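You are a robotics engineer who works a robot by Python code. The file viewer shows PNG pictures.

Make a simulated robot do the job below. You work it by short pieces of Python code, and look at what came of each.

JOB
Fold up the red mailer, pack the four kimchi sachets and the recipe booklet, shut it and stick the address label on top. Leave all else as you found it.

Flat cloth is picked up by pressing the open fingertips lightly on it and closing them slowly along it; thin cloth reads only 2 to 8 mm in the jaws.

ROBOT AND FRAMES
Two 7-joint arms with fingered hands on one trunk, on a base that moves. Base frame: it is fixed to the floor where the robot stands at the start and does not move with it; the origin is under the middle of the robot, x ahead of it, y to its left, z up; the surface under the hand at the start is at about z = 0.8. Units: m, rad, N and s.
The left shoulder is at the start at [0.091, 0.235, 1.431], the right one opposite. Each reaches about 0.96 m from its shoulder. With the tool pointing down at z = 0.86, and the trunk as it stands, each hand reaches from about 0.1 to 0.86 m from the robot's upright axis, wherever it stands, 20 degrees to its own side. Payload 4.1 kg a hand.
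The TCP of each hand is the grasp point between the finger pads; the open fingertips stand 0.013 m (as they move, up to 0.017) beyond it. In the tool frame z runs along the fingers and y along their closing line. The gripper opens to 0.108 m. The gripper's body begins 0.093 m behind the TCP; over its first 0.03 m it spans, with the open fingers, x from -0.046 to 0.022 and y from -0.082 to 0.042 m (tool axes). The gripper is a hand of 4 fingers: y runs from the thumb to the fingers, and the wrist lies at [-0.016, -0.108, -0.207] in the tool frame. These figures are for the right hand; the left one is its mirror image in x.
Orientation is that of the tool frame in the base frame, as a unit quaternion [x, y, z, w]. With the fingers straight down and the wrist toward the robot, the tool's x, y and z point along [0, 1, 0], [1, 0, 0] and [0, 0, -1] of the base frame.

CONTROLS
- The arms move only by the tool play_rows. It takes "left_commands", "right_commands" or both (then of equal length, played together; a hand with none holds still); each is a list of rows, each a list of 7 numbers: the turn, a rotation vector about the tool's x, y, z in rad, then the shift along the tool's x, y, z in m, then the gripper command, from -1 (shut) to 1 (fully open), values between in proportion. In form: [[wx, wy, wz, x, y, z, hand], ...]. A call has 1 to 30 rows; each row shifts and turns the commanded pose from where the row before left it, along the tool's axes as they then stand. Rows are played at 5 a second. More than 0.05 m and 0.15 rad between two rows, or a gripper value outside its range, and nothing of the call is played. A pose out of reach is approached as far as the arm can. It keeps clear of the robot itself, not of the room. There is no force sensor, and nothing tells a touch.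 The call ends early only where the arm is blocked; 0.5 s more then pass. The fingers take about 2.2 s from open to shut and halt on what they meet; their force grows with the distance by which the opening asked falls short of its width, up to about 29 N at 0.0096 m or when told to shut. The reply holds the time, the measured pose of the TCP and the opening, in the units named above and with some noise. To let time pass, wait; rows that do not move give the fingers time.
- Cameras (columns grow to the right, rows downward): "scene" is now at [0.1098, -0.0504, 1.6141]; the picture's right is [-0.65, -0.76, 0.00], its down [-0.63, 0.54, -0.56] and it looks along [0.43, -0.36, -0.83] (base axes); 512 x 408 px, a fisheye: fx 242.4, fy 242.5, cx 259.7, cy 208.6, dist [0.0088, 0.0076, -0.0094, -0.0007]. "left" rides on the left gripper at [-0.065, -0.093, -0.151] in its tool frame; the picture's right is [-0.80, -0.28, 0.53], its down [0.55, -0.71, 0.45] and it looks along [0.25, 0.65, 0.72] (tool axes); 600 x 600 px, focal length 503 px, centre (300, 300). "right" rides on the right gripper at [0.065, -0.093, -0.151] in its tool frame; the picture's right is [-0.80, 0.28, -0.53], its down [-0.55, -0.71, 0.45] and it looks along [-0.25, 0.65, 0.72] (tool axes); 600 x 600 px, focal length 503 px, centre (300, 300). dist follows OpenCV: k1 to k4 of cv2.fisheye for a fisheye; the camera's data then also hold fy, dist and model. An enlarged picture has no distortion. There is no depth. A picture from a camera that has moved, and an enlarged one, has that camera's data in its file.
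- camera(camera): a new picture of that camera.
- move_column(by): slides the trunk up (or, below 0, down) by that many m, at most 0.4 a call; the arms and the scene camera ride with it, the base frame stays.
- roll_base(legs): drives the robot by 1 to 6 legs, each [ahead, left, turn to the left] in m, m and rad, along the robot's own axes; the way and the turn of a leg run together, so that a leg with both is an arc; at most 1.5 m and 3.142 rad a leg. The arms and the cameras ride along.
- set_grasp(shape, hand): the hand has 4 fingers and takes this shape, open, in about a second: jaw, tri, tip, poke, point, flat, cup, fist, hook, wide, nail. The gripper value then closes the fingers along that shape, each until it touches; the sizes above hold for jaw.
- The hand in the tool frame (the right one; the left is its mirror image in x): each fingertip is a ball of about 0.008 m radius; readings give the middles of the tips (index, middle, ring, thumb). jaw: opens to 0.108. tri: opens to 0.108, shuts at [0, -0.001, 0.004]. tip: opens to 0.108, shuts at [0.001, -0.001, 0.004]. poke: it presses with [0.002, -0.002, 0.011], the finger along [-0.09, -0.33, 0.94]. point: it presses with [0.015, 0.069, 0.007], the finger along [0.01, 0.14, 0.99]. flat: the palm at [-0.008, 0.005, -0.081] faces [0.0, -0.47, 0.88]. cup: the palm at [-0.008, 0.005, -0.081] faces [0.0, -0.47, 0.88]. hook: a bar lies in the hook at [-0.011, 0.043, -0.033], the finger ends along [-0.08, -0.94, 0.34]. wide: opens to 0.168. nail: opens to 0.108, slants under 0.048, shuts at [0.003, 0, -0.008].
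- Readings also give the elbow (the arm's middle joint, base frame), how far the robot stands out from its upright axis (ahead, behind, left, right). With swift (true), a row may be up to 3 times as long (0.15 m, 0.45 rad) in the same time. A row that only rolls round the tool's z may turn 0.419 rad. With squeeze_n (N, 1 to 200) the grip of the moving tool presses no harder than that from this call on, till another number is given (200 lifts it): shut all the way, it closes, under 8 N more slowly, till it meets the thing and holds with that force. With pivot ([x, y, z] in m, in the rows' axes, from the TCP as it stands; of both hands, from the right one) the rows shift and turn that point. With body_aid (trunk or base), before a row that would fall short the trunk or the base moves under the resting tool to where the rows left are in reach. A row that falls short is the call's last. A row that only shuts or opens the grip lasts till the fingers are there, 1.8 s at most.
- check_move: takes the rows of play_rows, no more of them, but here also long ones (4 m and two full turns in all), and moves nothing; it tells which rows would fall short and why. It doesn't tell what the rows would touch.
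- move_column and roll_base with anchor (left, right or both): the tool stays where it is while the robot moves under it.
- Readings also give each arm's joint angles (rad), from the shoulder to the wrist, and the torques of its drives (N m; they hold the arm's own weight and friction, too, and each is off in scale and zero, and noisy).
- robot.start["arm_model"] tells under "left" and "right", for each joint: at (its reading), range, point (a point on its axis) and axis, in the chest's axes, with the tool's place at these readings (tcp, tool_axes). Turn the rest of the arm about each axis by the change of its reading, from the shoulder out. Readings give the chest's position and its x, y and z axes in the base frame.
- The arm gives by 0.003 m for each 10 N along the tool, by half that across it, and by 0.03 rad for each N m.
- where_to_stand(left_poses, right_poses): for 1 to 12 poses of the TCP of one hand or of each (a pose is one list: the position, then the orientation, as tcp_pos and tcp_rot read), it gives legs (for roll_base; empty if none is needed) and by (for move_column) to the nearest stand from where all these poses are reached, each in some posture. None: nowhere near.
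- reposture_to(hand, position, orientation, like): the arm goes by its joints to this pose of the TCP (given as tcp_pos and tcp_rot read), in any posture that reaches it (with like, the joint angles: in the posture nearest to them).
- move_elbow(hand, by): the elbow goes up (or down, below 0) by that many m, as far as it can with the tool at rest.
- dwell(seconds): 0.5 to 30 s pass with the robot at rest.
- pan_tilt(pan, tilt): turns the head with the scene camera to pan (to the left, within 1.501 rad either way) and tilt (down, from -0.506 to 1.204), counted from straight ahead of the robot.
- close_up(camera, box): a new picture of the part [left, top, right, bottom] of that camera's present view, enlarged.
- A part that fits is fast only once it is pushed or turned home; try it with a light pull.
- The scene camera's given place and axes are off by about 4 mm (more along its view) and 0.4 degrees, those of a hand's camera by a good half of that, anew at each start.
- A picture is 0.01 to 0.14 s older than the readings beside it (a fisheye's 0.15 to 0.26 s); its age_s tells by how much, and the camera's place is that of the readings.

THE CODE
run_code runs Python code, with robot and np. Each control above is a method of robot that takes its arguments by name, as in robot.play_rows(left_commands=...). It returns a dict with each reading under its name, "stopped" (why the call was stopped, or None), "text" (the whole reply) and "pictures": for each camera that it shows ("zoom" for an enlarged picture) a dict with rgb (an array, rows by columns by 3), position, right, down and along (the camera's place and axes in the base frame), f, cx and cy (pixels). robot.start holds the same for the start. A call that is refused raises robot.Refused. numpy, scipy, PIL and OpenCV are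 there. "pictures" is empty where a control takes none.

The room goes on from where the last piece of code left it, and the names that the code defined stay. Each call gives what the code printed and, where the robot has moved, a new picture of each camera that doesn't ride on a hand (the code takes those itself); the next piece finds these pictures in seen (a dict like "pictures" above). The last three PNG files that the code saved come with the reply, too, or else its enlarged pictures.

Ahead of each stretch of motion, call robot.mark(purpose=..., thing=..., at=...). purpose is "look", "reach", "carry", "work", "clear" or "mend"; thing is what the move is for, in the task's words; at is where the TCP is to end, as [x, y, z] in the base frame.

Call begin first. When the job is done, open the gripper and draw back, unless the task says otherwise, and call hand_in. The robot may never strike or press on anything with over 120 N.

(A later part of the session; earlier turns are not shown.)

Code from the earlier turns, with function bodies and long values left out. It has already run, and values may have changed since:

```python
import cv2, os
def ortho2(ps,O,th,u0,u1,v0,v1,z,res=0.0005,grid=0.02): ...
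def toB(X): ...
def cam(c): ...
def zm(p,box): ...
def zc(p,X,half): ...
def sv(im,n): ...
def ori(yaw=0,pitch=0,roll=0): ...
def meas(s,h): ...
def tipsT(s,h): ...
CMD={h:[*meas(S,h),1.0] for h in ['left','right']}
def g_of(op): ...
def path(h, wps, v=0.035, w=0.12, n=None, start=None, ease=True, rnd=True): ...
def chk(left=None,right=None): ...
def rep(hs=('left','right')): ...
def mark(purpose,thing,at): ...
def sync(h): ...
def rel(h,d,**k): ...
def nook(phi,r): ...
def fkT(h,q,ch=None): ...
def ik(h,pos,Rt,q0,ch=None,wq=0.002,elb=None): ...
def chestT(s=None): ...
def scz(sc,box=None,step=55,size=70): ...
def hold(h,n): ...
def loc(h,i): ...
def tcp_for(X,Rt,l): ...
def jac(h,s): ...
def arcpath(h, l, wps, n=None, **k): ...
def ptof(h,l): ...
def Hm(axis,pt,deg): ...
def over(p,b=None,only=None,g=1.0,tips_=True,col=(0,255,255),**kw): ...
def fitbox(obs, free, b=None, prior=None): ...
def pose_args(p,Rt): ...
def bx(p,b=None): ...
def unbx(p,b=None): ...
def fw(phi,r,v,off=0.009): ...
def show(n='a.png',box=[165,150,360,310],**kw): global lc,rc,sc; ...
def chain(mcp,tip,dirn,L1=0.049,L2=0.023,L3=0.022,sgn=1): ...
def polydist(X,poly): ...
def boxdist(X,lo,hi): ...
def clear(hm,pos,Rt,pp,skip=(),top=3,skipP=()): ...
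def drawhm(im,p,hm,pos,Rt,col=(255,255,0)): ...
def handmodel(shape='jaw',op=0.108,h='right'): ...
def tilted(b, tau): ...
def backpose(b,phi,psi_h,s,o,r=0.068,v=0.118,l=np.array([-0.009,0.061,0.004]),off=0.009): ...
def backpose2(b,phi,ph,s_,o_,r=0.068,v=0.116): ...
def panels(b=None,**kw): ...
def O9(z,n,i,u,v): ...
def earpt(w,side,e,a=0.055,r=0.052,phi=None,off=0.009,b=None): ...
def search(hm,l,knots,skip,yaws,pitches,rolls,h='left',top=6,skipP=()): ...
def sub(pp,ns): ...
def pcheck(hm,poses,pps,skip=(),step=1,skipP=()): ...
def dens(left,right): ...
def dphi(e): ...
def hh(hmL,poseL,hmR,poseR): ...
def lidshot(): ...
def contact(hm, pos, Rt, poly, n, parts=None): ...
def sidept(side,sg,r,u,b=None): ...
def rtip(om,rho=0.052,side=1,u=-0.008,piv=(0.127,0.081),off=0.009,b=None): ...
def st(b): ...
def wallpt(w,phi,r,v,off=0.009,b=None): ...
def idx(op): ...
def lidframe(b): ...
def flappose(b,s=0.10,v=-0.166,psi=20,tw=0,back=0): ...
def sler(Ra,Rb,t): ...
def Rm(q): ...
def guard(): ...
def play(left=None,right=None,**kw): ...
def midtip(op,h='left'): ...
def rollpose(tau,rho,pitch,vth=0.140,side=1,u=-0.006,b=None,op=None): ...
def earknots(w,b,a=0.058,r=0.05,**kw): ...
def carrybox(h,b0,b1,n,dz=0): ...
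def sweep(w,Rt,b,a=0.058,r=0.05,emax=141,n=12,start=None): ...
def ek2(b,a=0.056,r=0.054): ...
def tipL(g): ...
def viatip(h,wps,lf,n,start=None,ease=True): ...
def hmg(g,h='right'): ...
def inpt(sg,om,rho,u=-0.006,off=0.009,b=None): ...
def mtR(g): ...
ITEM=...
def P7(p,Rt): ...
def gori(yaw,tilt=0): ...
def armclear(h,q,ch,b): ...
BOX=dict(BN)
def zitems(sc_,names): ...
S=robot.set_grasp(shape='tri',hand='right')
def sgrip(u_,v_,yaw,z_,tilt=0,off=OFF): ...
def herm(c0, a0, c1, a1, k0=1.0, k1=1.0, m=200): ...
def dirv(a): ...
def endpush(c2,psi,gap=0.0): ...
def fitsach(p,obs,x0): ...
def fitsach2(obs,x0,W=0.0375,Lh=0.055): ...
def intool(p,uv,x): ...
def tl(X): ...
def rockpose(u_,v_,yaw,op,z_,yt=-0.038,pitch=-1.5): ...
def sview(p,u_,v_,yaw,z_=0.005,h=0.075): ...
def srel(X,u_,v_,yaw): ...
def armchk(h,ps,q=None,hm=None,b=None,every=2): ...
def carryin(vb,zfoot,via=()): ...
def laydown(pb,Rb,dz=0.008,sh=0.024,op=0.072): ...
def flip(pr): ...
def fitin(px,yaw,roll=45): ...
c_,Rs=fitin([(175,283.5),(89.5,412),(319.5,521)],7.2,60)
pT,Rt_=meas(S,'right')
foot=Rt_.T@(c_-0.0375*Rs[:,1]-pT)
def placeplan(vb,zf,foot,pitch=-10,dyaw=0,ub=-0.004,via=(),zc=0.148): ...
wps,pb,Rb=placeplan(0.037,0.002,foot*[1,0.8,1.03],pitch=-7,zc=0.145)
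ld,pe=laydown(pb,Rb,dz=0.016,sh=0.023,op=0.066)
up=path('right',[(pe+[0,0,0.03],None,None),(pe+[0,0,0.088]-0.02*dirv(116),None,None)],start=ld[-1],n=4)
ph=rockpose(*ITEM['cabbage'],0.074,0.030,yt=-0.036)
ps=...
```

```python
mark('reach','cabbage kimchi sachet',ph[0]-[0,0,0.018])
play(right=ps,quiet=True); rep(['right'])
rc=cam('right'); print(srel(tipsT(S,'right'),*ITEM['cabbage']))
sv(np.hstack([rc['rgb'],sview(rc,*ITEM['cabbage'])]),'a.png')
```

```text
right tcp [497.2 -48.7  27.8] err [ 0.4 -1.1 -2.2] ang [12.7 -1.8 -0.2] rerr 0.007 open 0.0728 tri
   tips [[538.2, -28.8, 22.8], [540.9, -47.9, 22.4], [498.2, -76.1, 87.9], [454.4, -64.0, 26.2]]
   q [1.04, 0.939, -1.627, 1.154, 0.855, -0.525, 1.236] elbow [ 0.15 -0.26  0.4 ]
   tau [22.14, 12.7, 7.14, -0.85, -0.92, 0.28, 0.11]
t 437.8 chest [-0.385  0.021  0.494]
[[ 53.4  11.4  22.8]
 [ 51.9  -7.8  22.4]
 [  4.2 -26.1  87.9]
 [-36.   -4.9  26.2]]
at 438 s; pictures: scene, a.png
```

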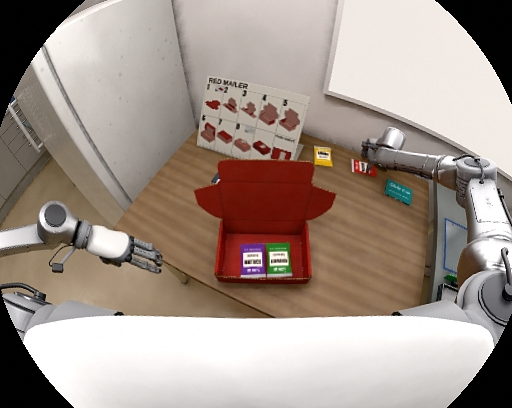

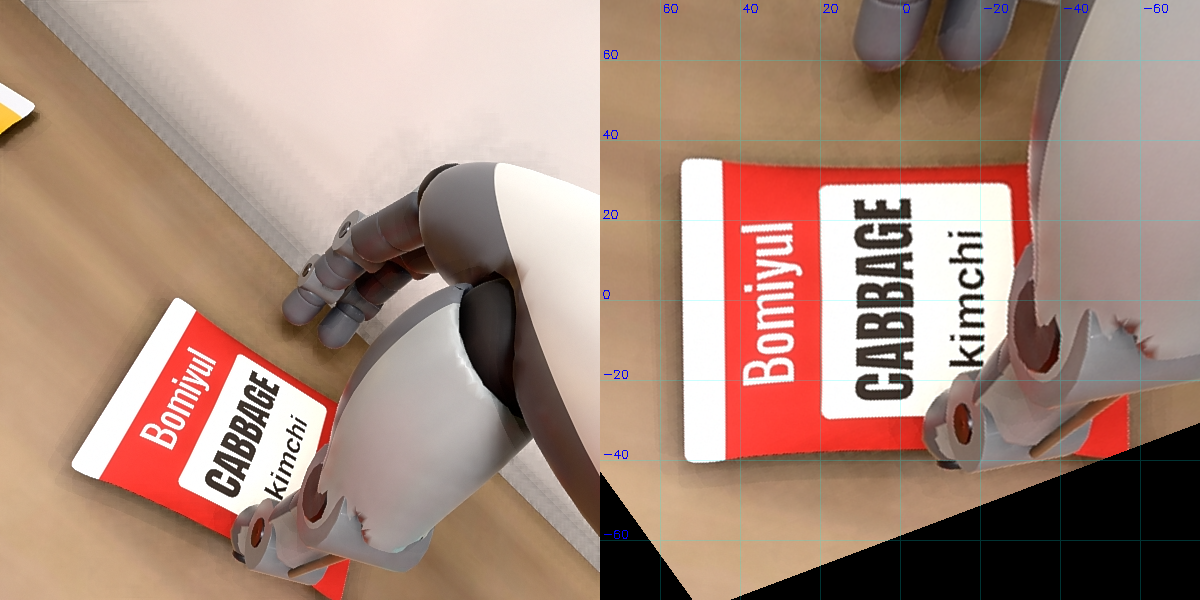

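```python
def flip(pr,away):
    p,Rt,g=pr; Z=np.array([0,0,1.0]); away=np.array(away,float)
    a=[(p+0.011*Z,Rt,g),(p+0.005*Z,Rt,g),(p+0.001*Z,Rt,g),(p,Rt,g)]
    for o_,dz_ in [(0.066,0),(0.058,0),(0.050,0),(0.042,0),(0.034,0),(0.026,0),(0.018,0.001),(0.010,0.003),(0.002,0.006),(0,0.009),(0,0.012),(0,0.015),(0,0.017),(0,0.019)]: a.append((p+dz_*Z,Rt,g_of(o_)))
    b_=[(p+dz_*Z+away*k_,Rt,-1.0) for dz_,k_ in [(0.022,0.0),(0.027,0.05),(0.034,0.15),(0.044,0.35),(0.057,0.65),(0.07,1)]]
    return a,b_
u_,v_,y_=ITEM['cabbage']; ITEM['cabbage']=(u_-0.0032*dirv(y_)[0],v_-0.0032*dirv(y_)[1],y_)
pr=rockpose(*ITEM['cabbage'],0.074,0.0132,yt=-0.036)
fa,fb=flip(pr,(-0.03,-0.006,0))
mark('work','cabbage kimchi sachet',fa[-1][0])
play(right=fa,squeeze_n=14,quiet=True); rep(['right']); print(S['right_fingertips'])
rc=cam('right'); sc=cam('scene'); sv(np.hstack([rc['rgb'],cv2.resize(zc(sc,pr[0],25)['rgb'],(600,600))]),'a.png')
```

```text
right tcp [493.5 -48.4  31.1] err [-0.2 -0.1 -1.1] ang [12.8 -1.5 -0. ] rerr 0.005 open 0.0216 tri
   tips [[507.0, -35.8, 27.9], [511.1, -54.2, 27.8], [495.7, -75.3, 101.5], [484.9, -49.4, 31.7]]
   q [1.044, 0.953, -1.635, 1.18, 0.829, -0.529, 1.269] elbow [ 0.15 -0.26  0.41]
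   tau [22.52, 11.53, 6.62, -1.18, -0.76, 0.33, 0.04]
t 442.7 chest [-0.386  0.022  0.493]
[[0.0093, 0.016, 0.0028], [-0.0095, 0.0159, 0.0029], [-0.0267, -0.0056, -0.0703], [0.001, -0.0086, -0.0004]]
at 443 s; pictures: scene, a.png
```

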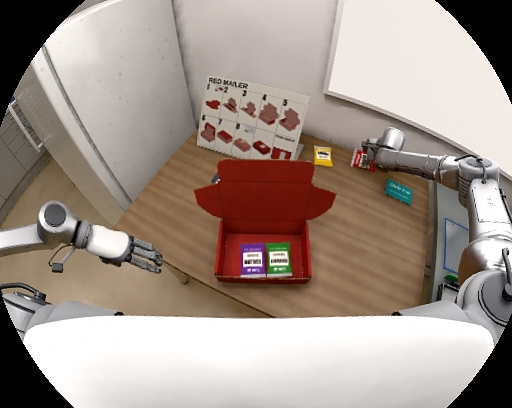

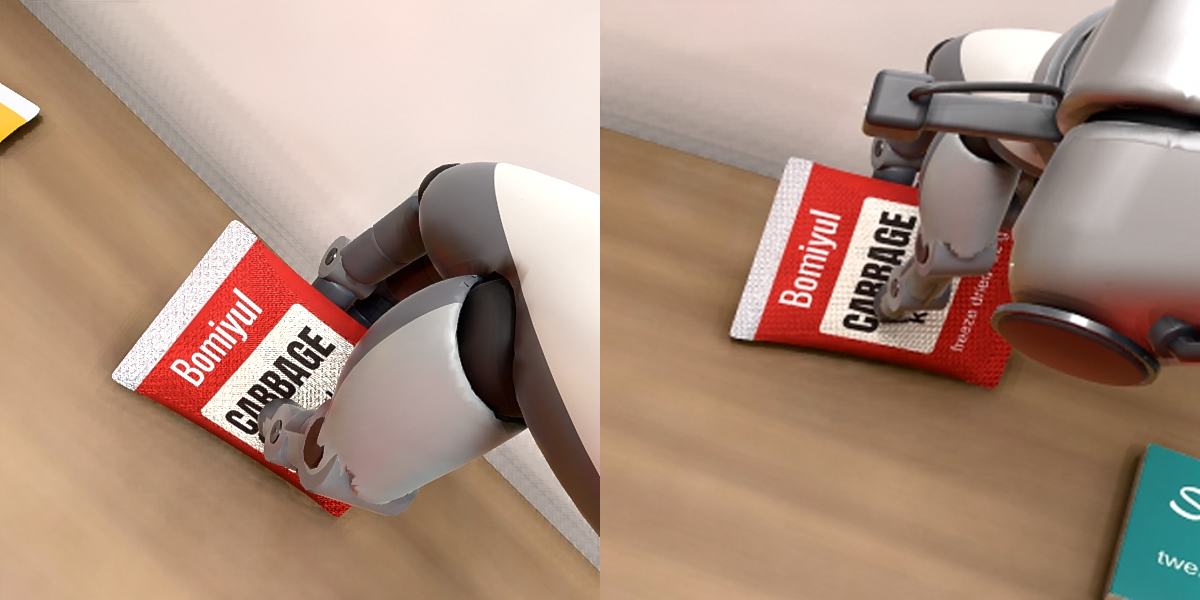

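```python
mark('carry','cabbage kimchi sachet',fb[-1][0])
play(right=fb[1:],squeeze_n=12,quiet=True); rep(['right']); print(S['right_fingertips'])
rc=cam('right'); sv(rc['rgb'],'a.png')
```

```text
right tcp [463.5 -54.7  81.7] err [-0.3 -0.4 -1.5] ang [12.6 -1.2 -0.1] rerr 0.006 open 0.0134 tri
   tips [[475.0, -43.1, 77.4], [478.3, -61.4, 78.9], [467.2, -81.5, 153.0], [455.5, -55.6, 80.8]]
   q [1.07, 1.1, -1.614, 1.438, 0.752, -0.635, 1.363] elbow [ 0.15 -0.3   0.45]
   tau [21.12, 11.57, 7.95, -0.44, -0.97, 0.32, 0.05]
t 444.2 chest [-0.386  0.022  0.498]
[[0.0088, 0.0139, 0.004], [-0.0098, 0.0131, 0.0025], [-0.0271, -0.0037, -0.0712], [0.0009, -0.0079, 0.0011]]
at 444 s; pictures: scene, a.png
```

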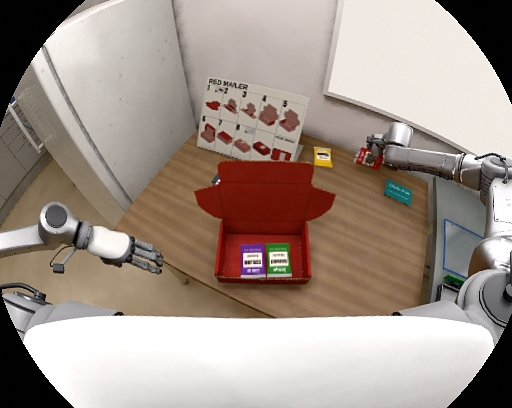

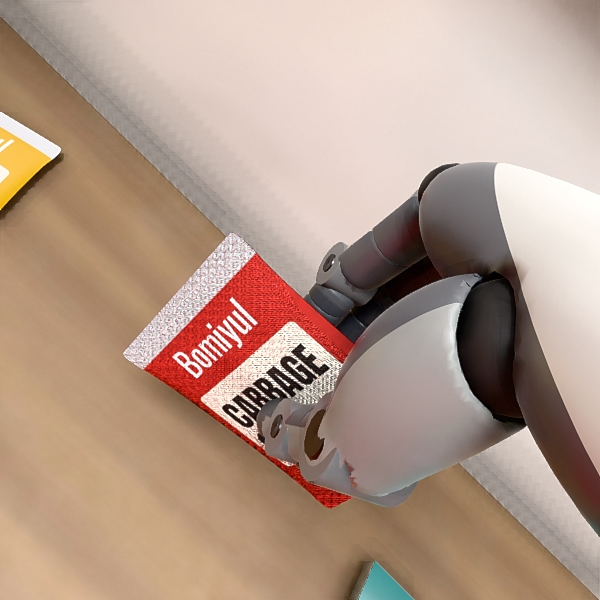

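```python
c_,Rs=fitin([(233,231),(121,355),(332,509)],12.5,70)
pT,Rt_=meas(S,'right'); foot=Rt_.T@(c_-0.0375*Rs[:,1]-pT)
sc=cam('scene'); zb=zm(sc,[205,200,325,300])
o=ortho2([zb],(BOX['u'],BOX['v']),np.radians(BOX['th']),-0.11,0.11,-0.15,0.15,0.007,0.0004,0.02); sv(o,'a.png')
```

```text
centre [462.6 -53.7  86.7] yaw,pitch,roll [-81.9   3.1  75.3] res [ 0.  0. -0. -0. -0. -0.]
[[464.5, 0.1, 125.9], [445.1, 1.2, 53.4], [480.0, -108.7, 120.0], [460.6, -107.5, 47.6]]
in tool [ 1.2 -0.7 -5. ] foot [ 3.9 -9.3 31.4]
tips in sachet [[-8.2, -6.0, -15.8], [10.3, -3.3, -15.9], [24.6, 65.7, 16.5], [1.2, -7.5, 5.5]]
at 444 s; pictures: a.png
```

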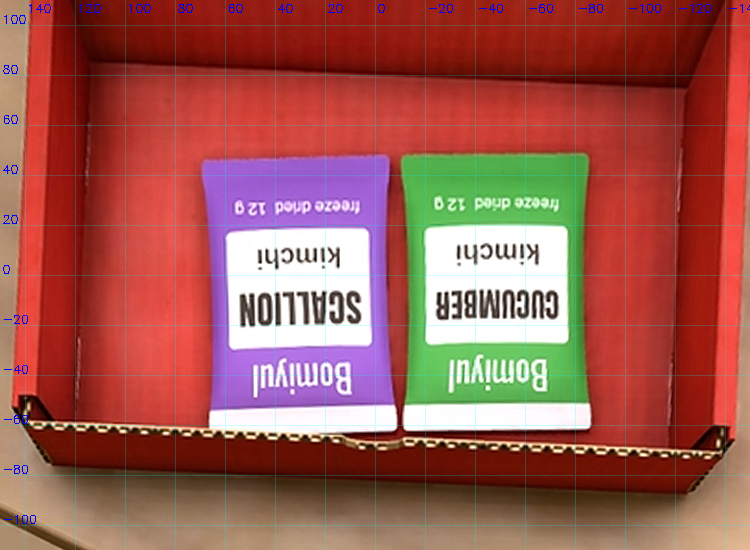

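```python
wps,pb,Rb=placeplan(-0.041,0.0095,foot*[1,0.8,1.03],pitch=-13,dyaw=2,zc=0.135,via=[((0.2,-0.125,0.12),ori(55,0,0),None)])
ps=path('right',wps,v=0.042,w=0.14)
ld,pe=laydown(pb,Rb,dz=0.003,sh=0.024,op=0.072); print(len(ps),unbx(pb),unbx(pe),clear(hmg(g_of(0.072)),pe,Rb,panels(BOX)))
armchk('right',ps,every=3); r_=chk(right=ps)
if 'every row' in r_['text']:
    mark('carry','cabbage kimchi sachet',pb)
    play(right=ps,quiet=True); rep(['right'])
    show('a.png',box=[170,130,360,320])
```

```text
22 [-0.00060944 -0.0638485   0.03983963] [-0.00060944 -0.0398485   0.03683963] [(13.2, 'i2', 'base'), (15.2, 'i2', 'table'), (30.5, 't2', 'bR')]
0 [458. -56.  84.] e0.0000 q4 1.43 (0.222, 'dR') [(71.7, 'm2', 'table'), (210.8, 'cam', 'dR')]
3 [379. -77.  95.] e0.0000 q4 1.73 (0.201, 'dR') [(82.8, 'm2', 'table'), (155.8, 'cam', 'dR')]
6 [ 260. -109.  112.] e0.0000 q4 2.05 (0.213, 'dR') [(99.5, 'm2', 'table'), (166.6, 'cam', 'dR')]
9 [ 161. -103.  124.] e0.0000 q4 2.24 (0.221, 'dR') [(103.3, 'i0', 'dR'), (111.8, 'i2', 'table')]
12 [ 82. -59. 132.] e0.0000 q4 2.38 (0.19, 'dR') [(58.1, 'r0', 'dR'), (115.2, 'm0', 'L')]
15 [ 21.  24. 135.] e0.0000 q4 2.45 (0.124, 'dR') [(45.3, 'i2', 'aR'), (45.3, 'i2', 'sR')]
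18 [ -8. 112.  90.] e0.0000 q4 2.32 (0.026, 'T') [(36.5, 'wrist', 'T'), (41.6, 't2', 'aR')]
21 [ -8. 112.  40.] e0.0000 q4 2.22 (0.022, 'T') [(24.0, 'i2', 'base'), (26.0, 'i2', 'table')]
every row is in reach
right fingertips at the last pose, as now bent (base frame): [[0.555, -0.37, 0.834], [0.573, -0.367, 0.835], [0.59, -0.362, 0.911], [0.567, -0.389, 0.842]]
right tcp [ -9.6 109.6  38. ] err [-2.  -2.7 -1.8] ang [118.2 -13.1  -0.2] rerr 0.005 open 0.0101 tri
   tips [[-22.9, 115.4, 31.0], [-5.6, 123.7, 30.9], [8.2, 133.4, 108.3], [-6.3, 102.4, 37.8]]
   q [1.344, 0.791, -2.143, 2.243, 0.536, -0.553, 0.588] elbow [ 0.18 -0.17  0.47]
   tau [17.34, 5.63, 5.4, 4.78, -0.77, 0.49, 0.04]
t 449.9 chest [-0.386  0.021  0.496]
at 450 s; pictures: scene, a.png
```

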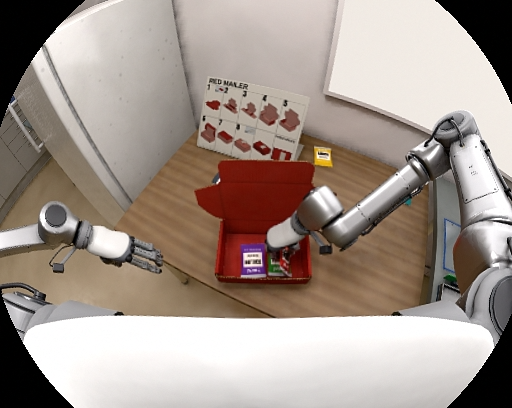

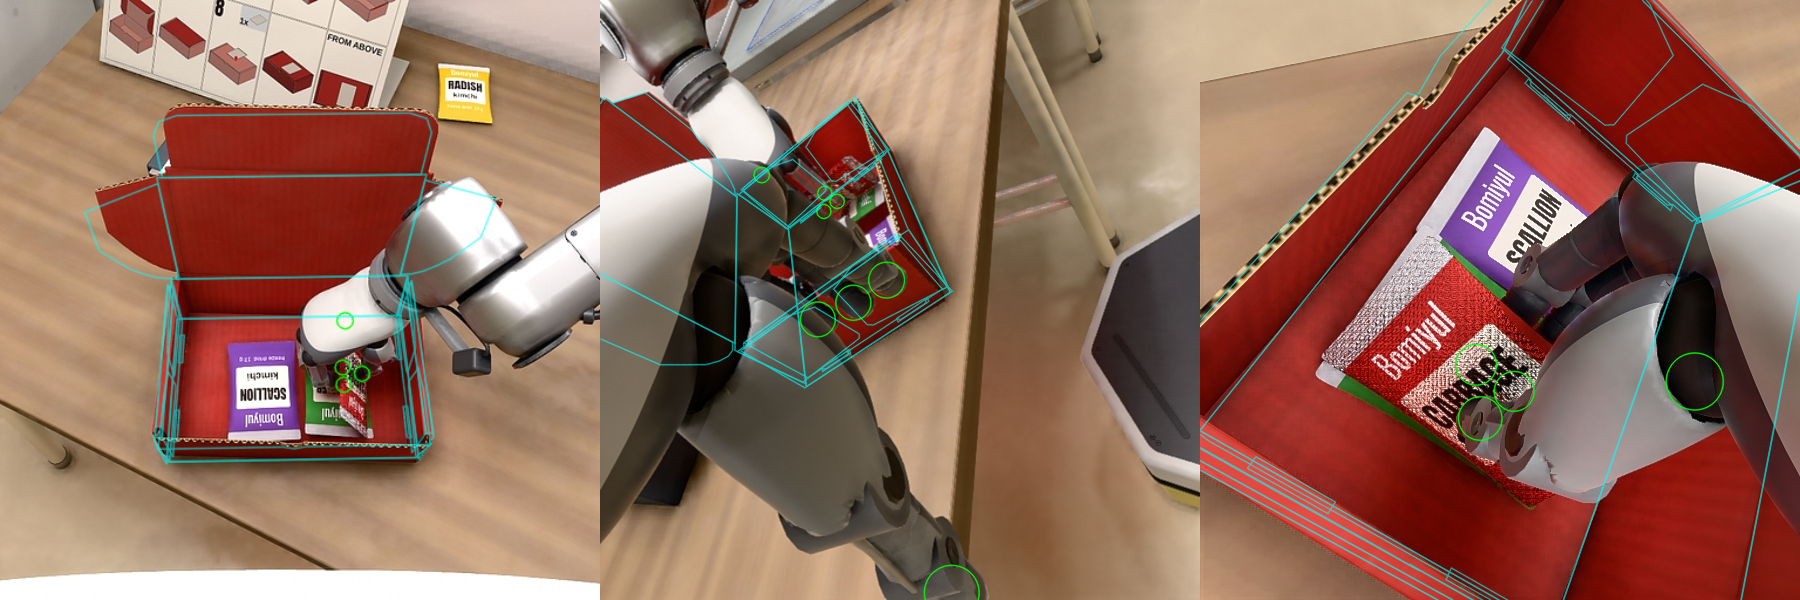

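```python
mark('clear','cabbage kimchi sachet',pe+[0,0,0.085])
ld=[(p+[0,0,0.001],Rt,g) for p,Rt,g in ld]
up=path('right',[(pe+[0,0,0.03],None,None),(pe+[0,0,0.085]-0.02*dirv(116),None,None)],start=ld[-1],n=4)
play(right=ld+up,quiet=True); rep(['right'])
show('a.png',box=[170,130,360,320])
c0,Rc=chestT()
for dz_ in (0,-0.08,-0.16):
  for dx_ in (0,0.05,0.1):
    out=[]
    for tl_ in (0,10,15,20,30):
        ch=(c0+dx_*Rc[:,0]+[0,0,dz_],Rc)
        Rt=gori(106.5,tl_); p=np.array([0.466,0.137,0.012])
        best=min([ik('right',p,Rt,q_,ch) for q_ in ([1.2,0.7,-1.6,0.6,0.5,0.3,0.2],[1.0,0.9,-1.6,0.8,0,0.6,0.5])],key=lambda r:r[1])
        out.append((tl_,round(best[1],4),round(best[0][3],2),armclear('right',best[0],ch,BOX)[0]))
    print(dz_,dx_,out)
```

```text
right tcp [-10.2 113.8 120.9] err [-0.9 -2.1 -0.9] ang [118.2 -13.   -0.2] rerr 0.005 open 0.0728 tri
   tips [[-39.1, 145.2, 105.3], [-22.0, 156.0, 108.0], [10.6, 131.6, 180.8], [14.7, 77.8, 128.5]]
   q [1.552, 0.853, -2.152, 2.4, 0.661, -0.552, 0.616] elbow [ 0.17 -0.17  0.54]
   tau [17.98, 4.6, 5.59, 4.0, -0.83, 0.56, 0.03]
t 452.9 chest [-0.386  0.023  0.494]
0 0 [(0, np.float64(0.0523), np.float64(0.29), 0.117), (10, np.float64(0.0302), np.float64(0.3), 0.113), (15, np.float64(0.0195), np.float64(0.31), 0.111), (20, np.float64(0.0091), np.float64(0.32), 0.108), (30, np.float64(0.0001), np.float64(0.59), 0.131)]
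0 0.05 [(0, np.float64(0.0216), np.float64(0.28), 0.128), (10, np.float64(0.0004), np.float64(0.35), 0.134), (15, np.float64(0.0001), np.float64(0.54), 0.157), (20, np.float64(0.0), np.float64(0.72), 0.169), (30, np.float64(0.0), np.float64(0.93), 0.168)]
0 0.1 [(0, np.float64(0.0001), np.float64(0.57), 0.183), (10, np.float64(0.0), np.float64(0.85), 0.207), (15, np.float64(0.0), np.float64(0.97), 0.209), (20, np.float64(0.0), np.float64(1.17), 0.211), (30, np.float64(0.0), np.float64(1.3), 0.193)]
-0.08 0 [(0, np.float64(0.0349), np.float64(0.27), 0.102), (10, np.float64(0.012), np.float64(0.28), 0.1), (15, np.float64(0.0009), np.float64(0.32), 0.102), (20, np.float64(0.0001), np.float64(0.5), 0.128), (30, np.float64(0.0), np.float64(0.82), 0.149)]
-0.08 0.05 [(0, np.float64(0.0039), np.float64(0.27), 0.109), (10, np.float64(0.0), np.float64(0.68), 0.169), (15, np.float64(0.0), np.float64(0.84), 0.18), (20, np.float64(0.0), np.float64(0.96), 0.184), (30, np.float64(0.0), np.float64(1.25), 0.181)]
-0.08 0.1 [(0, np.float64(0.0), np.float64(0.8), 0.184), (10, np.float64(0.0), np.float64(1.06), 0.211), (15, np.float64(0.0), np.float64(1.26), 0.22), (20, np.float64(0.0), np.float64(1.35), 0.214), (30, np.float64(0.0), np.float64(1.49), 0.198)]
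-0.16 0 [(0, np.float64(0.0231), np.float64(0.26), 0.086), (10, np.float64(0.0004), np.float64(0.33), 0.093), (15, np.float64(0.0001), np.float64(0.54), 0.128), (20, np.float64(0.0), np.float64(0.74), 0.147), (30, np.float64(0.0), np.float64(0.99), 0.157)]
-0.16 0.05 [(0, np.float64(0.0001), np.float64(0.56), 0.127), (10, np.float64(0.0), np.float64(0.86), 0.172), (15, np.float64(0.0), np.float64(0.99), 0.184), (20, np.float64(0.0), np.float64(1.1), 0.187), (30, np.float64(0.0), np.float64(1.38), 0.182)]
-0.16 0.1 [(0, np.float64(0.0), np.float64(0.95), 0.167), (10, np.float64(0.0), np.float64(1.27), 0.191), (15, np.float64(0.0), np.float64(1.37), 0.199), (20, np.float64(0.0), np.float64(1.46), 0.205), (30, np.float64(0.0), np.float64(1.61), 0.197)]
at 453 s; pictures: scene, a.png
```

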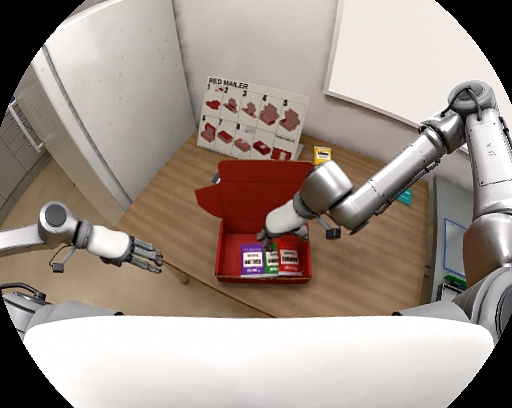

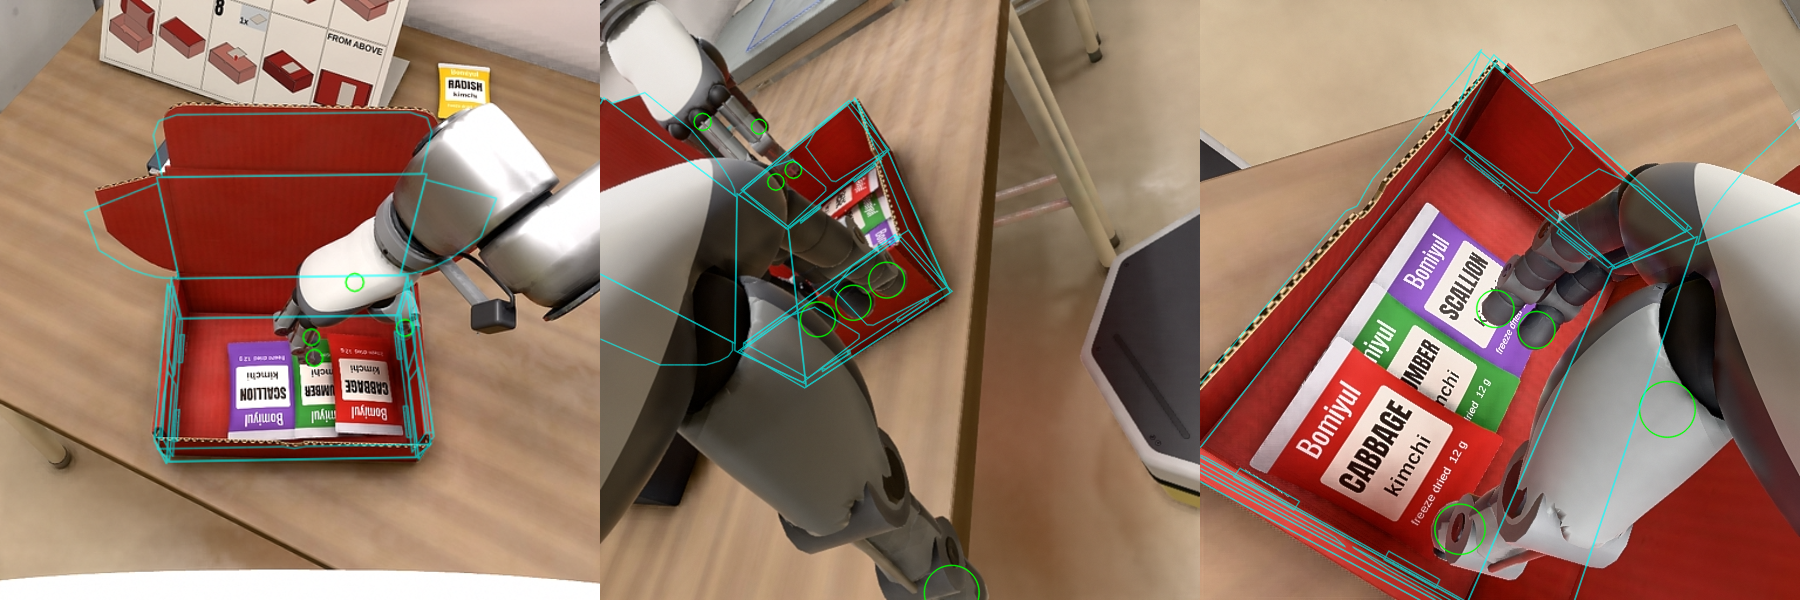

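```python
ph=rockpose(*ITEM['radish'],0.074,0.032,yt=-0.036)
mark('reach','radish kimchi sachet',ph[0]-[0,0,0.02])
ps=path('right',[(bx((-0.016,-0.215,0.122)),ori(108,-6,0),ph[2]),((0.15,-0.12,0.115),ori(106,-3,0),None),((0.23,-0.085,0.11),ph[1],None)],v=0.04,w=0.14)
armchk('right',ps,every=3)
play(right=ps,quiet=True)
S=robot.roll_base(legs=[[0.11,0,0]]); print(S['stopped'],S['robot x, y, heading']); sync('right'); sync('left'); rep()
sc=cam('scene'); sv(sview(zc(sc,np.array([0.47,0.127,0]),25),*ITEM['radish']),'a.png')
```

```text
0 [ -6. 107. 122.] e0.0000 q4 2.40 (0.038, 'T') [(40.0, 'wrist', 'T'), (42.0, 't2', 'aR')]
3 [ 30.   9. 122.] e0.0000 q4 2.45 (0.118, 'dR') [(23.9, 'i2', 'aR'), (23.9, 'i2', 'sR')]
6 [101. -78. 118.] e0.0003 q4 2.34 (0.18, 'dR') [(44.9, 'r0', 'dR'), (102.9, 'i2', 'table')]
9 [ 196. -100.  112.] e0.0000 q4 2.00 (0.224, 'dR') [(90.8, 'i0', 'dR'), (98.5, 'm2', 'table')]
11 [230. -85. 110.] e0.0000 q4 1.86 (0.228, 'dR') [(96.8, 'i2', 'table'), (98.6, 'i0', 'dR')]
None [0.2841, -0.3521, 0.19]
left tcp [-152.2  467.7  160. ] err [0. 0. 0.] ang [-62.9   4.9  -0.1] rerr 0.000 open 0.1057 jaw
   tips [[-132.2, 408.8, 161.8], [-114.7, 416.7, 161.5], [-99.4, 425.1, 166.0], [-174.0, 525.1, 153.6]]
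   q [0.04, 1.749, -0.815, 2.232, -0.881, 0.574, 1.491] elbow [-0.46  0.67  0.54]
   tau [6.49, 16.5, 7.08, 2.41, 0.79, 0.25, -0.16]
right tcp [331.6 -38.4 107.7] err [0. 0. 0.] ang [106.7  -1.4   0. ] rerr 0.000 open 0.0755 tri
   tips [[309.4, 2.2, 101.5], [327.9, 6.9, 103.6], [359.2, -36.7, 167.5], [349.0, -79.3, 106.4]]
   q [1.356, 1.396, -1.873, 1.878, 2.334, -0.557, -1.297] elbow [ 0.21 -0.32  0.56]
   tau [16.75, 8.26, 6.99, 0.69, -0.12, 0.26, 0.08]
t 457.9 chest [-0.285  0.069  0.494]
at 458 s; pictures: scene, a.png
```

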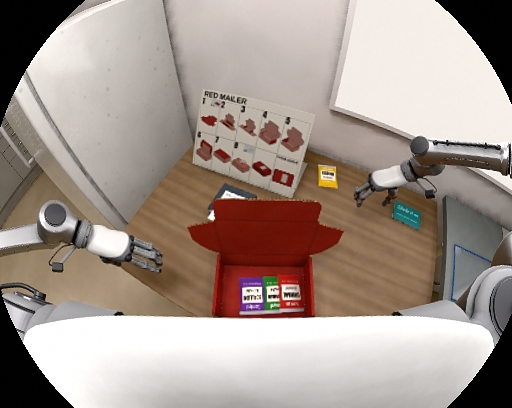

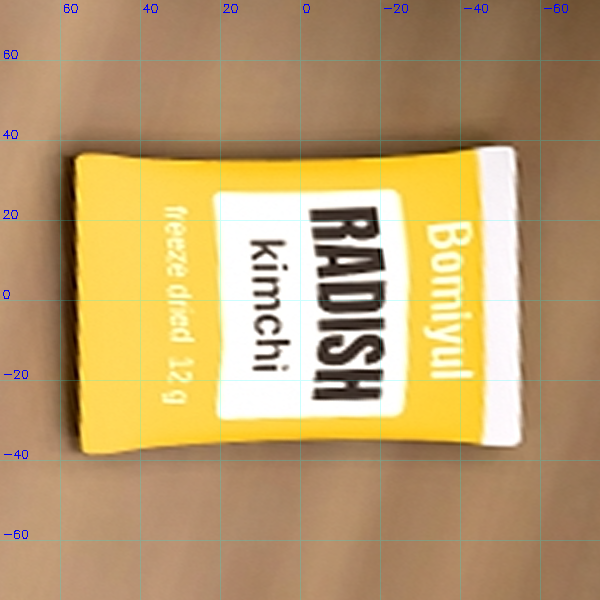

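```python
zd1=zm(sc,[200,175,265,240]); 
ITEM['radish']=(0.470,0.1275,107.3)
ph=rockpose(*ITEM['radish'],0.074,0.032,yt=-0.036)
ps=path('right',[(ph[0]+[-0.02,-0.025,0.035],ph[1],ph[2]),ph],v=0.04)
armchk('right',ps,every=3); r_=chk(right=ps+[(ph[0]-[0,0,0.02],ph[1],ph[2])])
if 'every row' in r_['text']:
    play(right=ps,quiet=True); rep(['right'])
    rc=cam('right'); print(srel(tipsT(S,'right'),*ITEM['radish']))
    sv(np.hstack([rc['rgb'],sview(rc,*ITEM['radish']),cv2.resize(zd1['rgb'],(600,600))]),'a.png')
```

```text
0 [340. -28. 105.] e0.0000 q4 1.82 (0.262, 'dR') [(91.8, 'm2', 'table'), (173.3, 'r0', 'card')]
3 [403.  54.  82.] e0.0000 q4 1.50 (0.269, 'dR') [(69.2, 'm2', 'table'), (90.6, 'r0', 'card')]
6 [460. 129.  42.] e0.0000 q4 1.01 (0.227, 'T') [(16.5, 'r0', 'card'), (28.6, 'i2', 'table')]
7 [465. 135.  32.] e0.0000 q4 0.93 (0.214, 'T') [(9.5, 'r0', 'card'), (18.8, 'i2', 'table')]
every row is in reach
right fingertips at the last pose, as now bent (base frame): [[1.018, -0.43, 0.81], [1.037, -0.43, 0.811], [1.058, -0.48, 0.876], [1.038, -0.518, 0.814]]
right tcp [464.5 133.4  34.2] err [-0.9 -2.1  2.2] ang [107.2  -1.3  -0.3] rerr 0.007 open 0.0755 tri
   tips [[442.0, 173.9, 28.0], [460.5, 178.7, 30.3], [491.8, 135.1, 94.1], [482.3, 92.7, 32.8]]
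   q [1.218, 0.766, -1.604, 0.988, 2.396, -0.85, -1.405] elbow [ 0.27 -0.12  0.43]
   tau [24.54, 9.34, 6.75, -0.75, 0.02, 0.11, 0.03]
t 460.7 chest [-0.286  0.07   0.492]
[[ 52.6  12.9  28. ]
 [ 51.7  -6.1  30.3]
 [  0.8 -23.1  94.1]
 [-36.9  -1.3  32.8]]
at 461 s; pictures: scene, a.png
```

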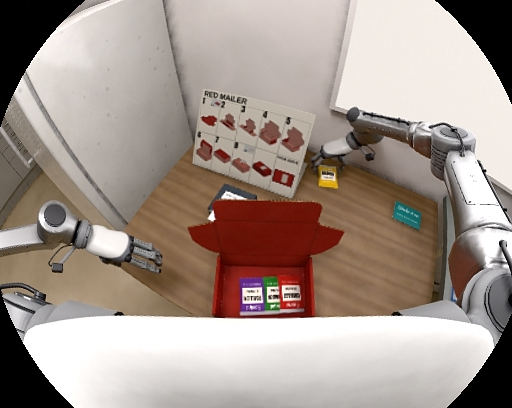

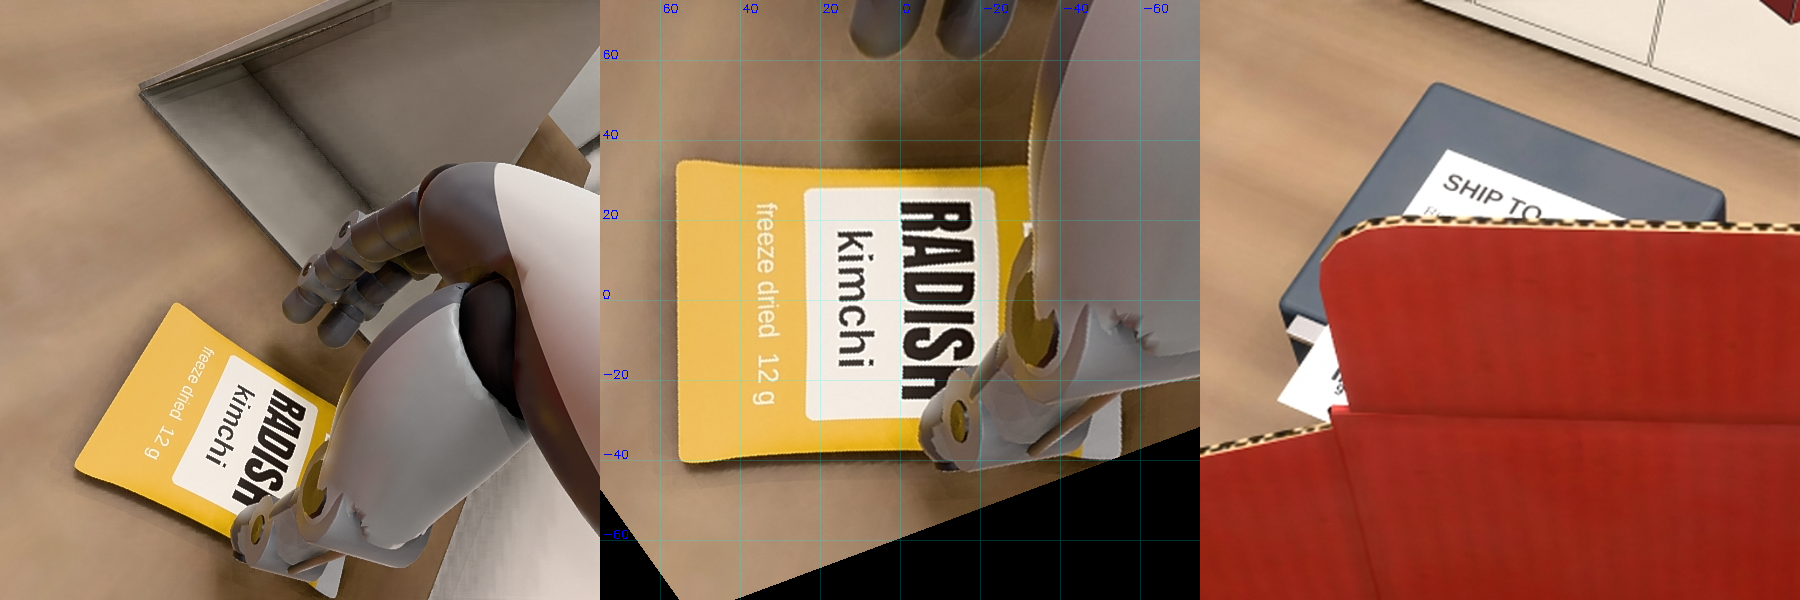

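```python
u_,v_,y_=ITEM['radish']; ITEM['radish']=(u_-0.0033*dirv(y_)[0],v_-0.0033*dirv(y_)[1],y_+0.3)
pr=rockpose(*ITEM['radish'],0.074,0.0113,yt=-0.036)
fa,fb=flip(pr,(-0.02,-0.03,0))
fa=[(pr[0]+[0,0,0.015],pr[1],pr[2])]+fa
mark('work','radish kimchi sachet',fa[-1][0])
play(right=fa,squeeze_n=14,quiet=True); rep(['right']); print(S['right_fingertips'])
rc=cam('right'); sc=cam('scene'); sv(np.hstack([rc['rgb'],cv2.resize(zc(sc,pr[0],25)['rgb'],(600,600))]),'a.png')
```

```text
right tcp [466.5 131.2  32.2] err [ 0.2 -1.1  1.9] ang [107.8  -1.4  -0.2] rerr 0.005 open 0.0069 tri
   tips [[453.4, 140.7, 27.8], [471.7, 143.6, 27.7], [493.9, 133.4, 92.1], [468.5, 122.2, 29.6]]
   q [1.223, 0.761, -1.614, 0.97, 2.414, -0.862, -1.426] elbow [ 0.27 -0.12  0.43]
   tau [24.53, 9.13, 6.63, -0.77, -0.08, 0.09, 0.09]
t 465.7 chest [-0.285  0.068  0.492]
[[0.0096, 0.0131, 0.0041], [-0.0087, 0.0103, 0.0043], [-0.0269, -0.0077, -0.0596], [0.0009, -0.0091, 0.0028]]
at 466 s; pictures: scene, a.png
```

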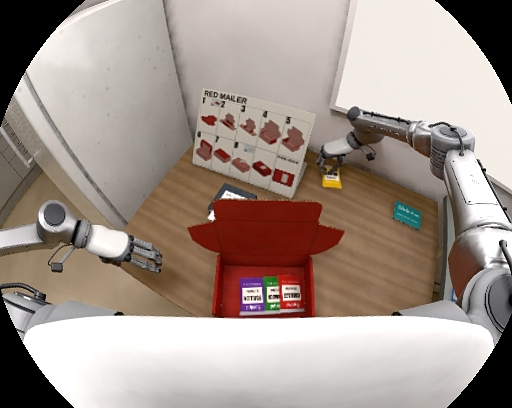

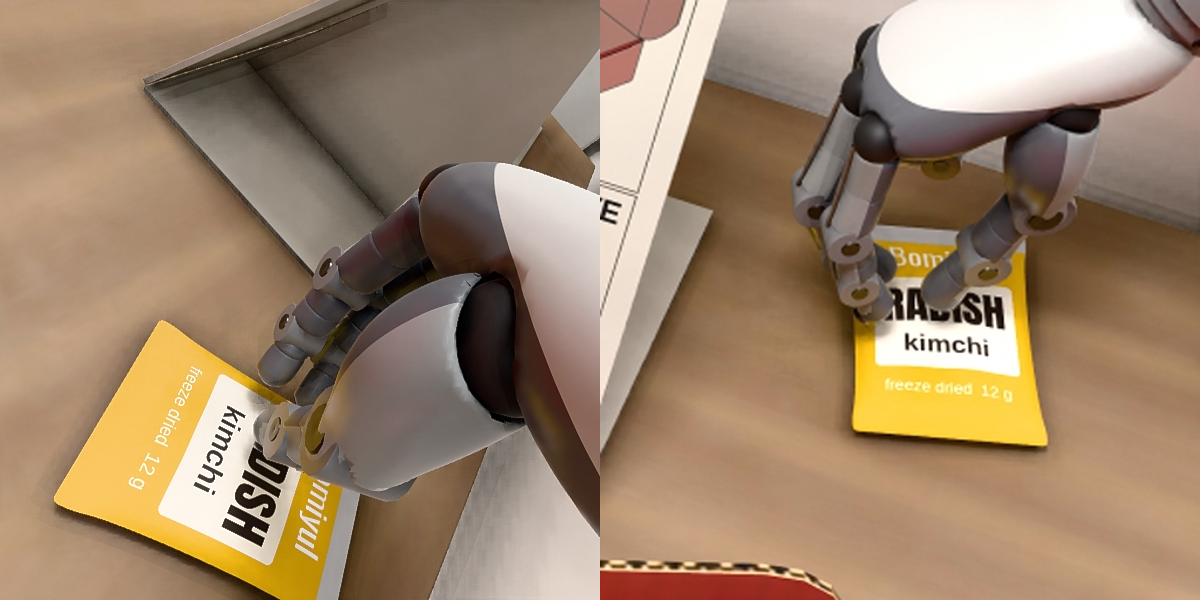

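```python
sv(sview(rc,*ITEM['radish']),'a.png')
```

```text
at 466 s; pictures: a.png
```

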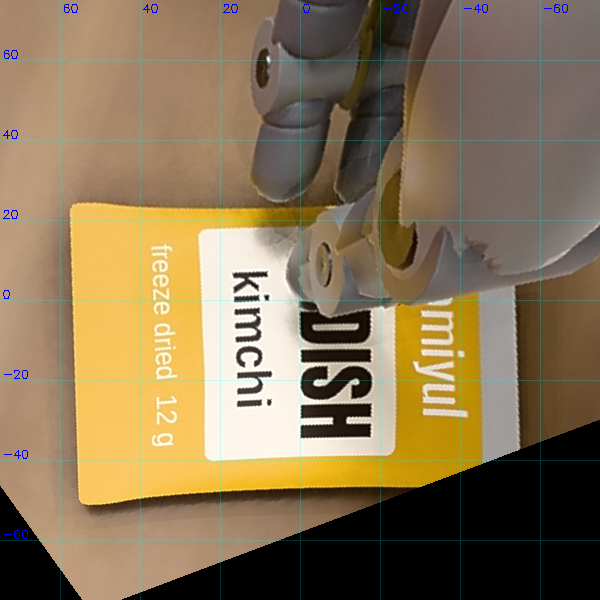

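```python
u_,v_,y_=ITEM['radish']; d_=-0.0119*dirv(y_)+0.001*dirv(y_+90); ITEM['radish']=(u_+d_[0],v_+d_[1],y_+1.7)
pr=rockpose(*ITEM['radish'],0.074,0.0088,yt=-0.036)
mark('mend','radish kimchi sachet',pr[0])
CMD['right'][2]=g_of(0.008)
ps=path('right',[(pr[0]+[0,0,0.019],pr[1],pr[2])],n=7,ease=False)
ps+=[(pr[0]+[0,0,z_],pr[1],pr[2]) for z_ in (0.015,0.009,0.003,0,0)]
play(right=ps,quiet=True); rep(['right'])
rc=cam('right'); sc=cam('scene'); print(srel(tipsT(S,'right'),*ITEM['radish']))
sv(np.hstack([sview(rc,*ITEM['radish']),cv2.resize(zc(sc,pr[0],20)['rgb'],(600,600))]),'a.png')
```

```text
right tcp [468.7 120.   12.2] err [-0.1 -0.5  3.4] ang [ 1.092e+02 -1.500e+00 -1.000e-01] rerr 0.001 open 0.0748 tri
   tips [[446.2, 158.7, 6.9], [462.2, 165.0, 6.8], [496.1, 123.0, 72.0], [488.5, 79.4, 10.8]]
   q [1.173, 0.726, -1.56, 0.876, 2.391, -0.923, -1.497] elbow [ 0.26 -0.12  0.41]
   tau [23.43, 8.97, 5.35, -0.4, -0.09, 0.02, 0.01]
t 468.4 chest [-0.285  0.068  0.492]
[[ 52.5  10.7   6.9]
 [ 53.2  -6.5   6.8]
 [  2.3 -24.6  72. ]
 [-36.3  -3.   10.8]]
at 469 s; pictures: scene, a.png
```

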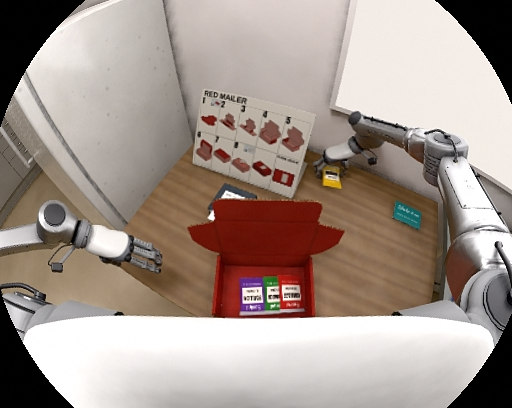

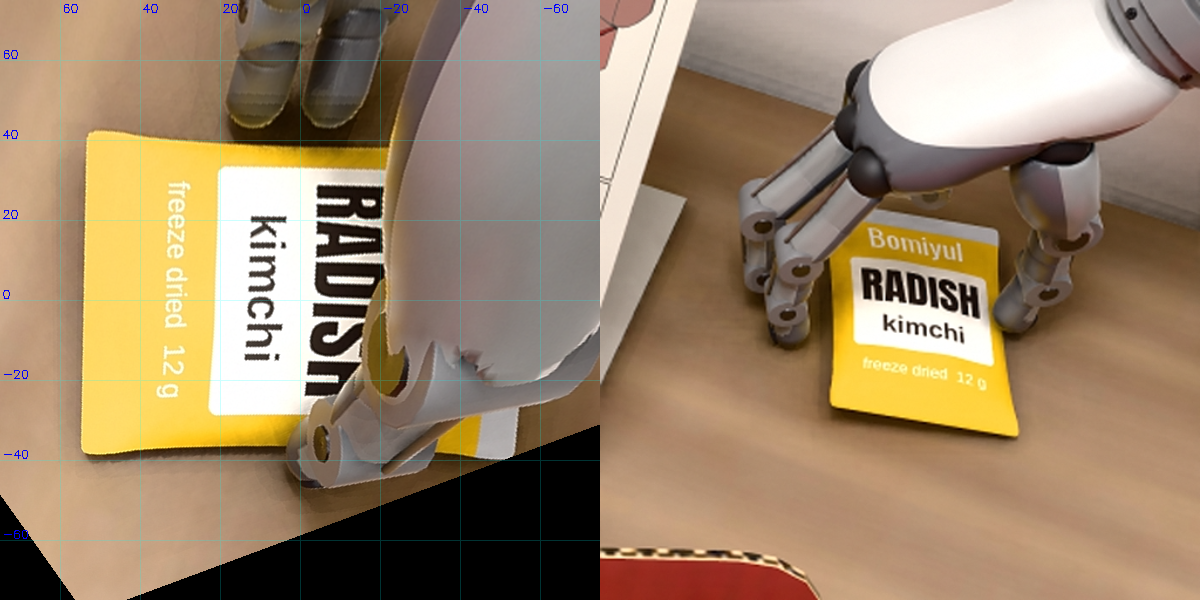

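```python
pr=rockpose(*ITEM['radish'],0.074,0.0090,yt=-0.0365,pitch=-0.5)
fa,fb=flip(pr,(-0.02,-0.03,0))
fa=fa[3:]
fa=[(p+[0,0,0.002*(i>8)],Rt,g) for i,(p,Rt,g) in enumerate(fa)]; fb=[(p+[0,0,0.002],Rt,g) for p,Rt,g in fb]
mark('work','radish kimchi sachet',fa[-1][0])
play(right=fa,squeeze_n=14,quiet=True); rep(['right']); print(S['right_fingertips'])
rc=cam('right'); sc=cam('scene'); sv(np.hstack([rc['rgb'],cv2.resize(zc(sc,pr[0],25)['rgb'],(600,600))]),'a.png')
```

```text
right tcp [470.4 119.3  32.3] err [ 1.5 -0.8  2.3] ang [ 1.092e+02 -8.000e-01 -1.000e-01] rerr 0.006 open 0.0189 tri
   tips [[457.8, 128.2, 28.9], [474.6, 136.3, 28.9], [497.4, 124.2, 103.1], [472.5, 109.2, 32.3]]
   q [1.192, 0.77, -1.553, 0.942, 2.389, -0.92, -1.47] elbow [ 0.27 -0.13  0.42]
   tau [23.92, 10.15, 6.18, -0.39, 0.04, 0.11, 0.06]
t 473.0 chest [-0.285  0.068  0.492]
[[0.009, 0.0126, 0.0032], [-0.0095, 0.0147, 0.0032], [-0.0272, -0.0053, -0.0707], [0.0014, -0.0102, 0.0001]]
at 473 s; pictures: scene, a.png
```

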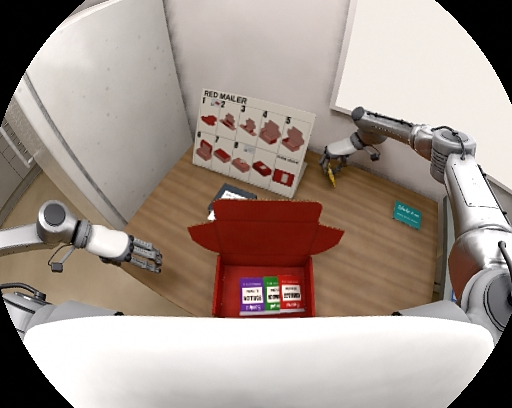

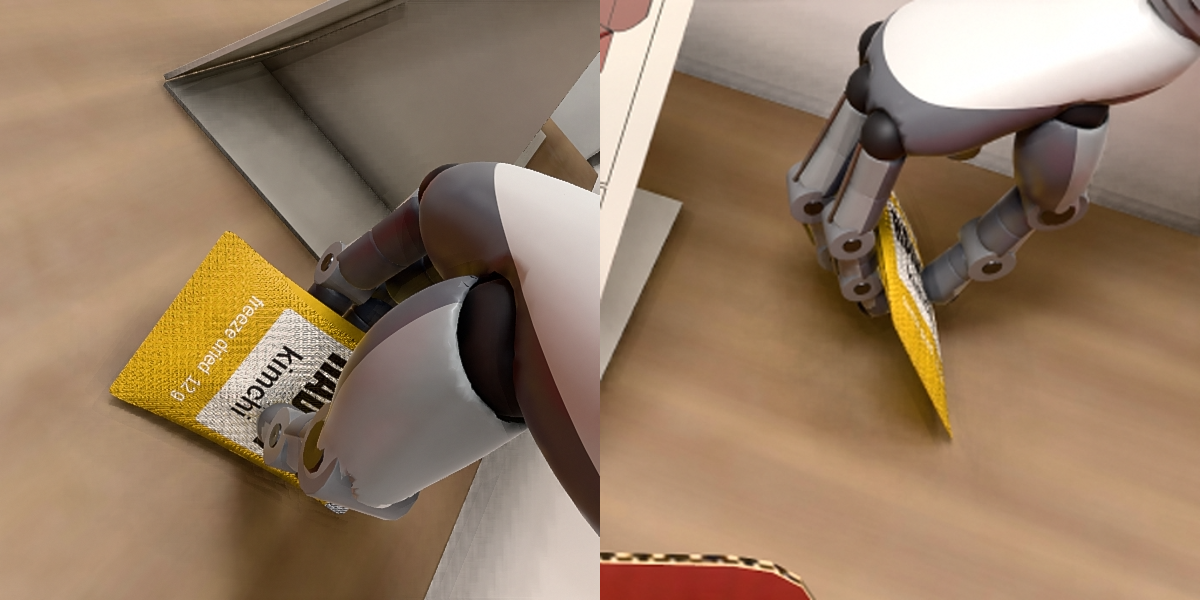

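```python
mark('carry','radish kimchi sachet',bx((0,0.02,0.04)))
ps=fb[1:-1]; ps+=path('right',[(fb[-1][0]+[-0.005,-0.008,0.003],None,None),((0.25,-0.075,0.125),ori(105,0,0),None)],start=ps[-1],n=9,ease=False)
ps=ps[:-1]+path('right',[ps[-1]],start=ps[-2],n=2,ease=False)
play(right=ps,squeeze_n=12,quiet=True); print(S['right_opening'],S['right_fingertips'])
if S['right_fingertips'][0][1]-S['right_fingertips'][3][1]>0.0185:
    S=robot.roll_base(legs=[[-0.11,0,0]]); print(S['stopped'],S['robot x, y, heading'])
    g_=CMD['right'][2]; sync('right'); sync('left'); rep(['right'])
rc=cam('right'); sv(rc['rgb'],'a.png')
```

```text
0.0038 [[0.0096, 0.0078, 0.0038], [-0.0103, 0.0085, 0.0033], [-0.0263, -0.004, -0.0709], [0.0008, -0.0069, 0.002]]
at 476 s; pictures: scene, a.png
```

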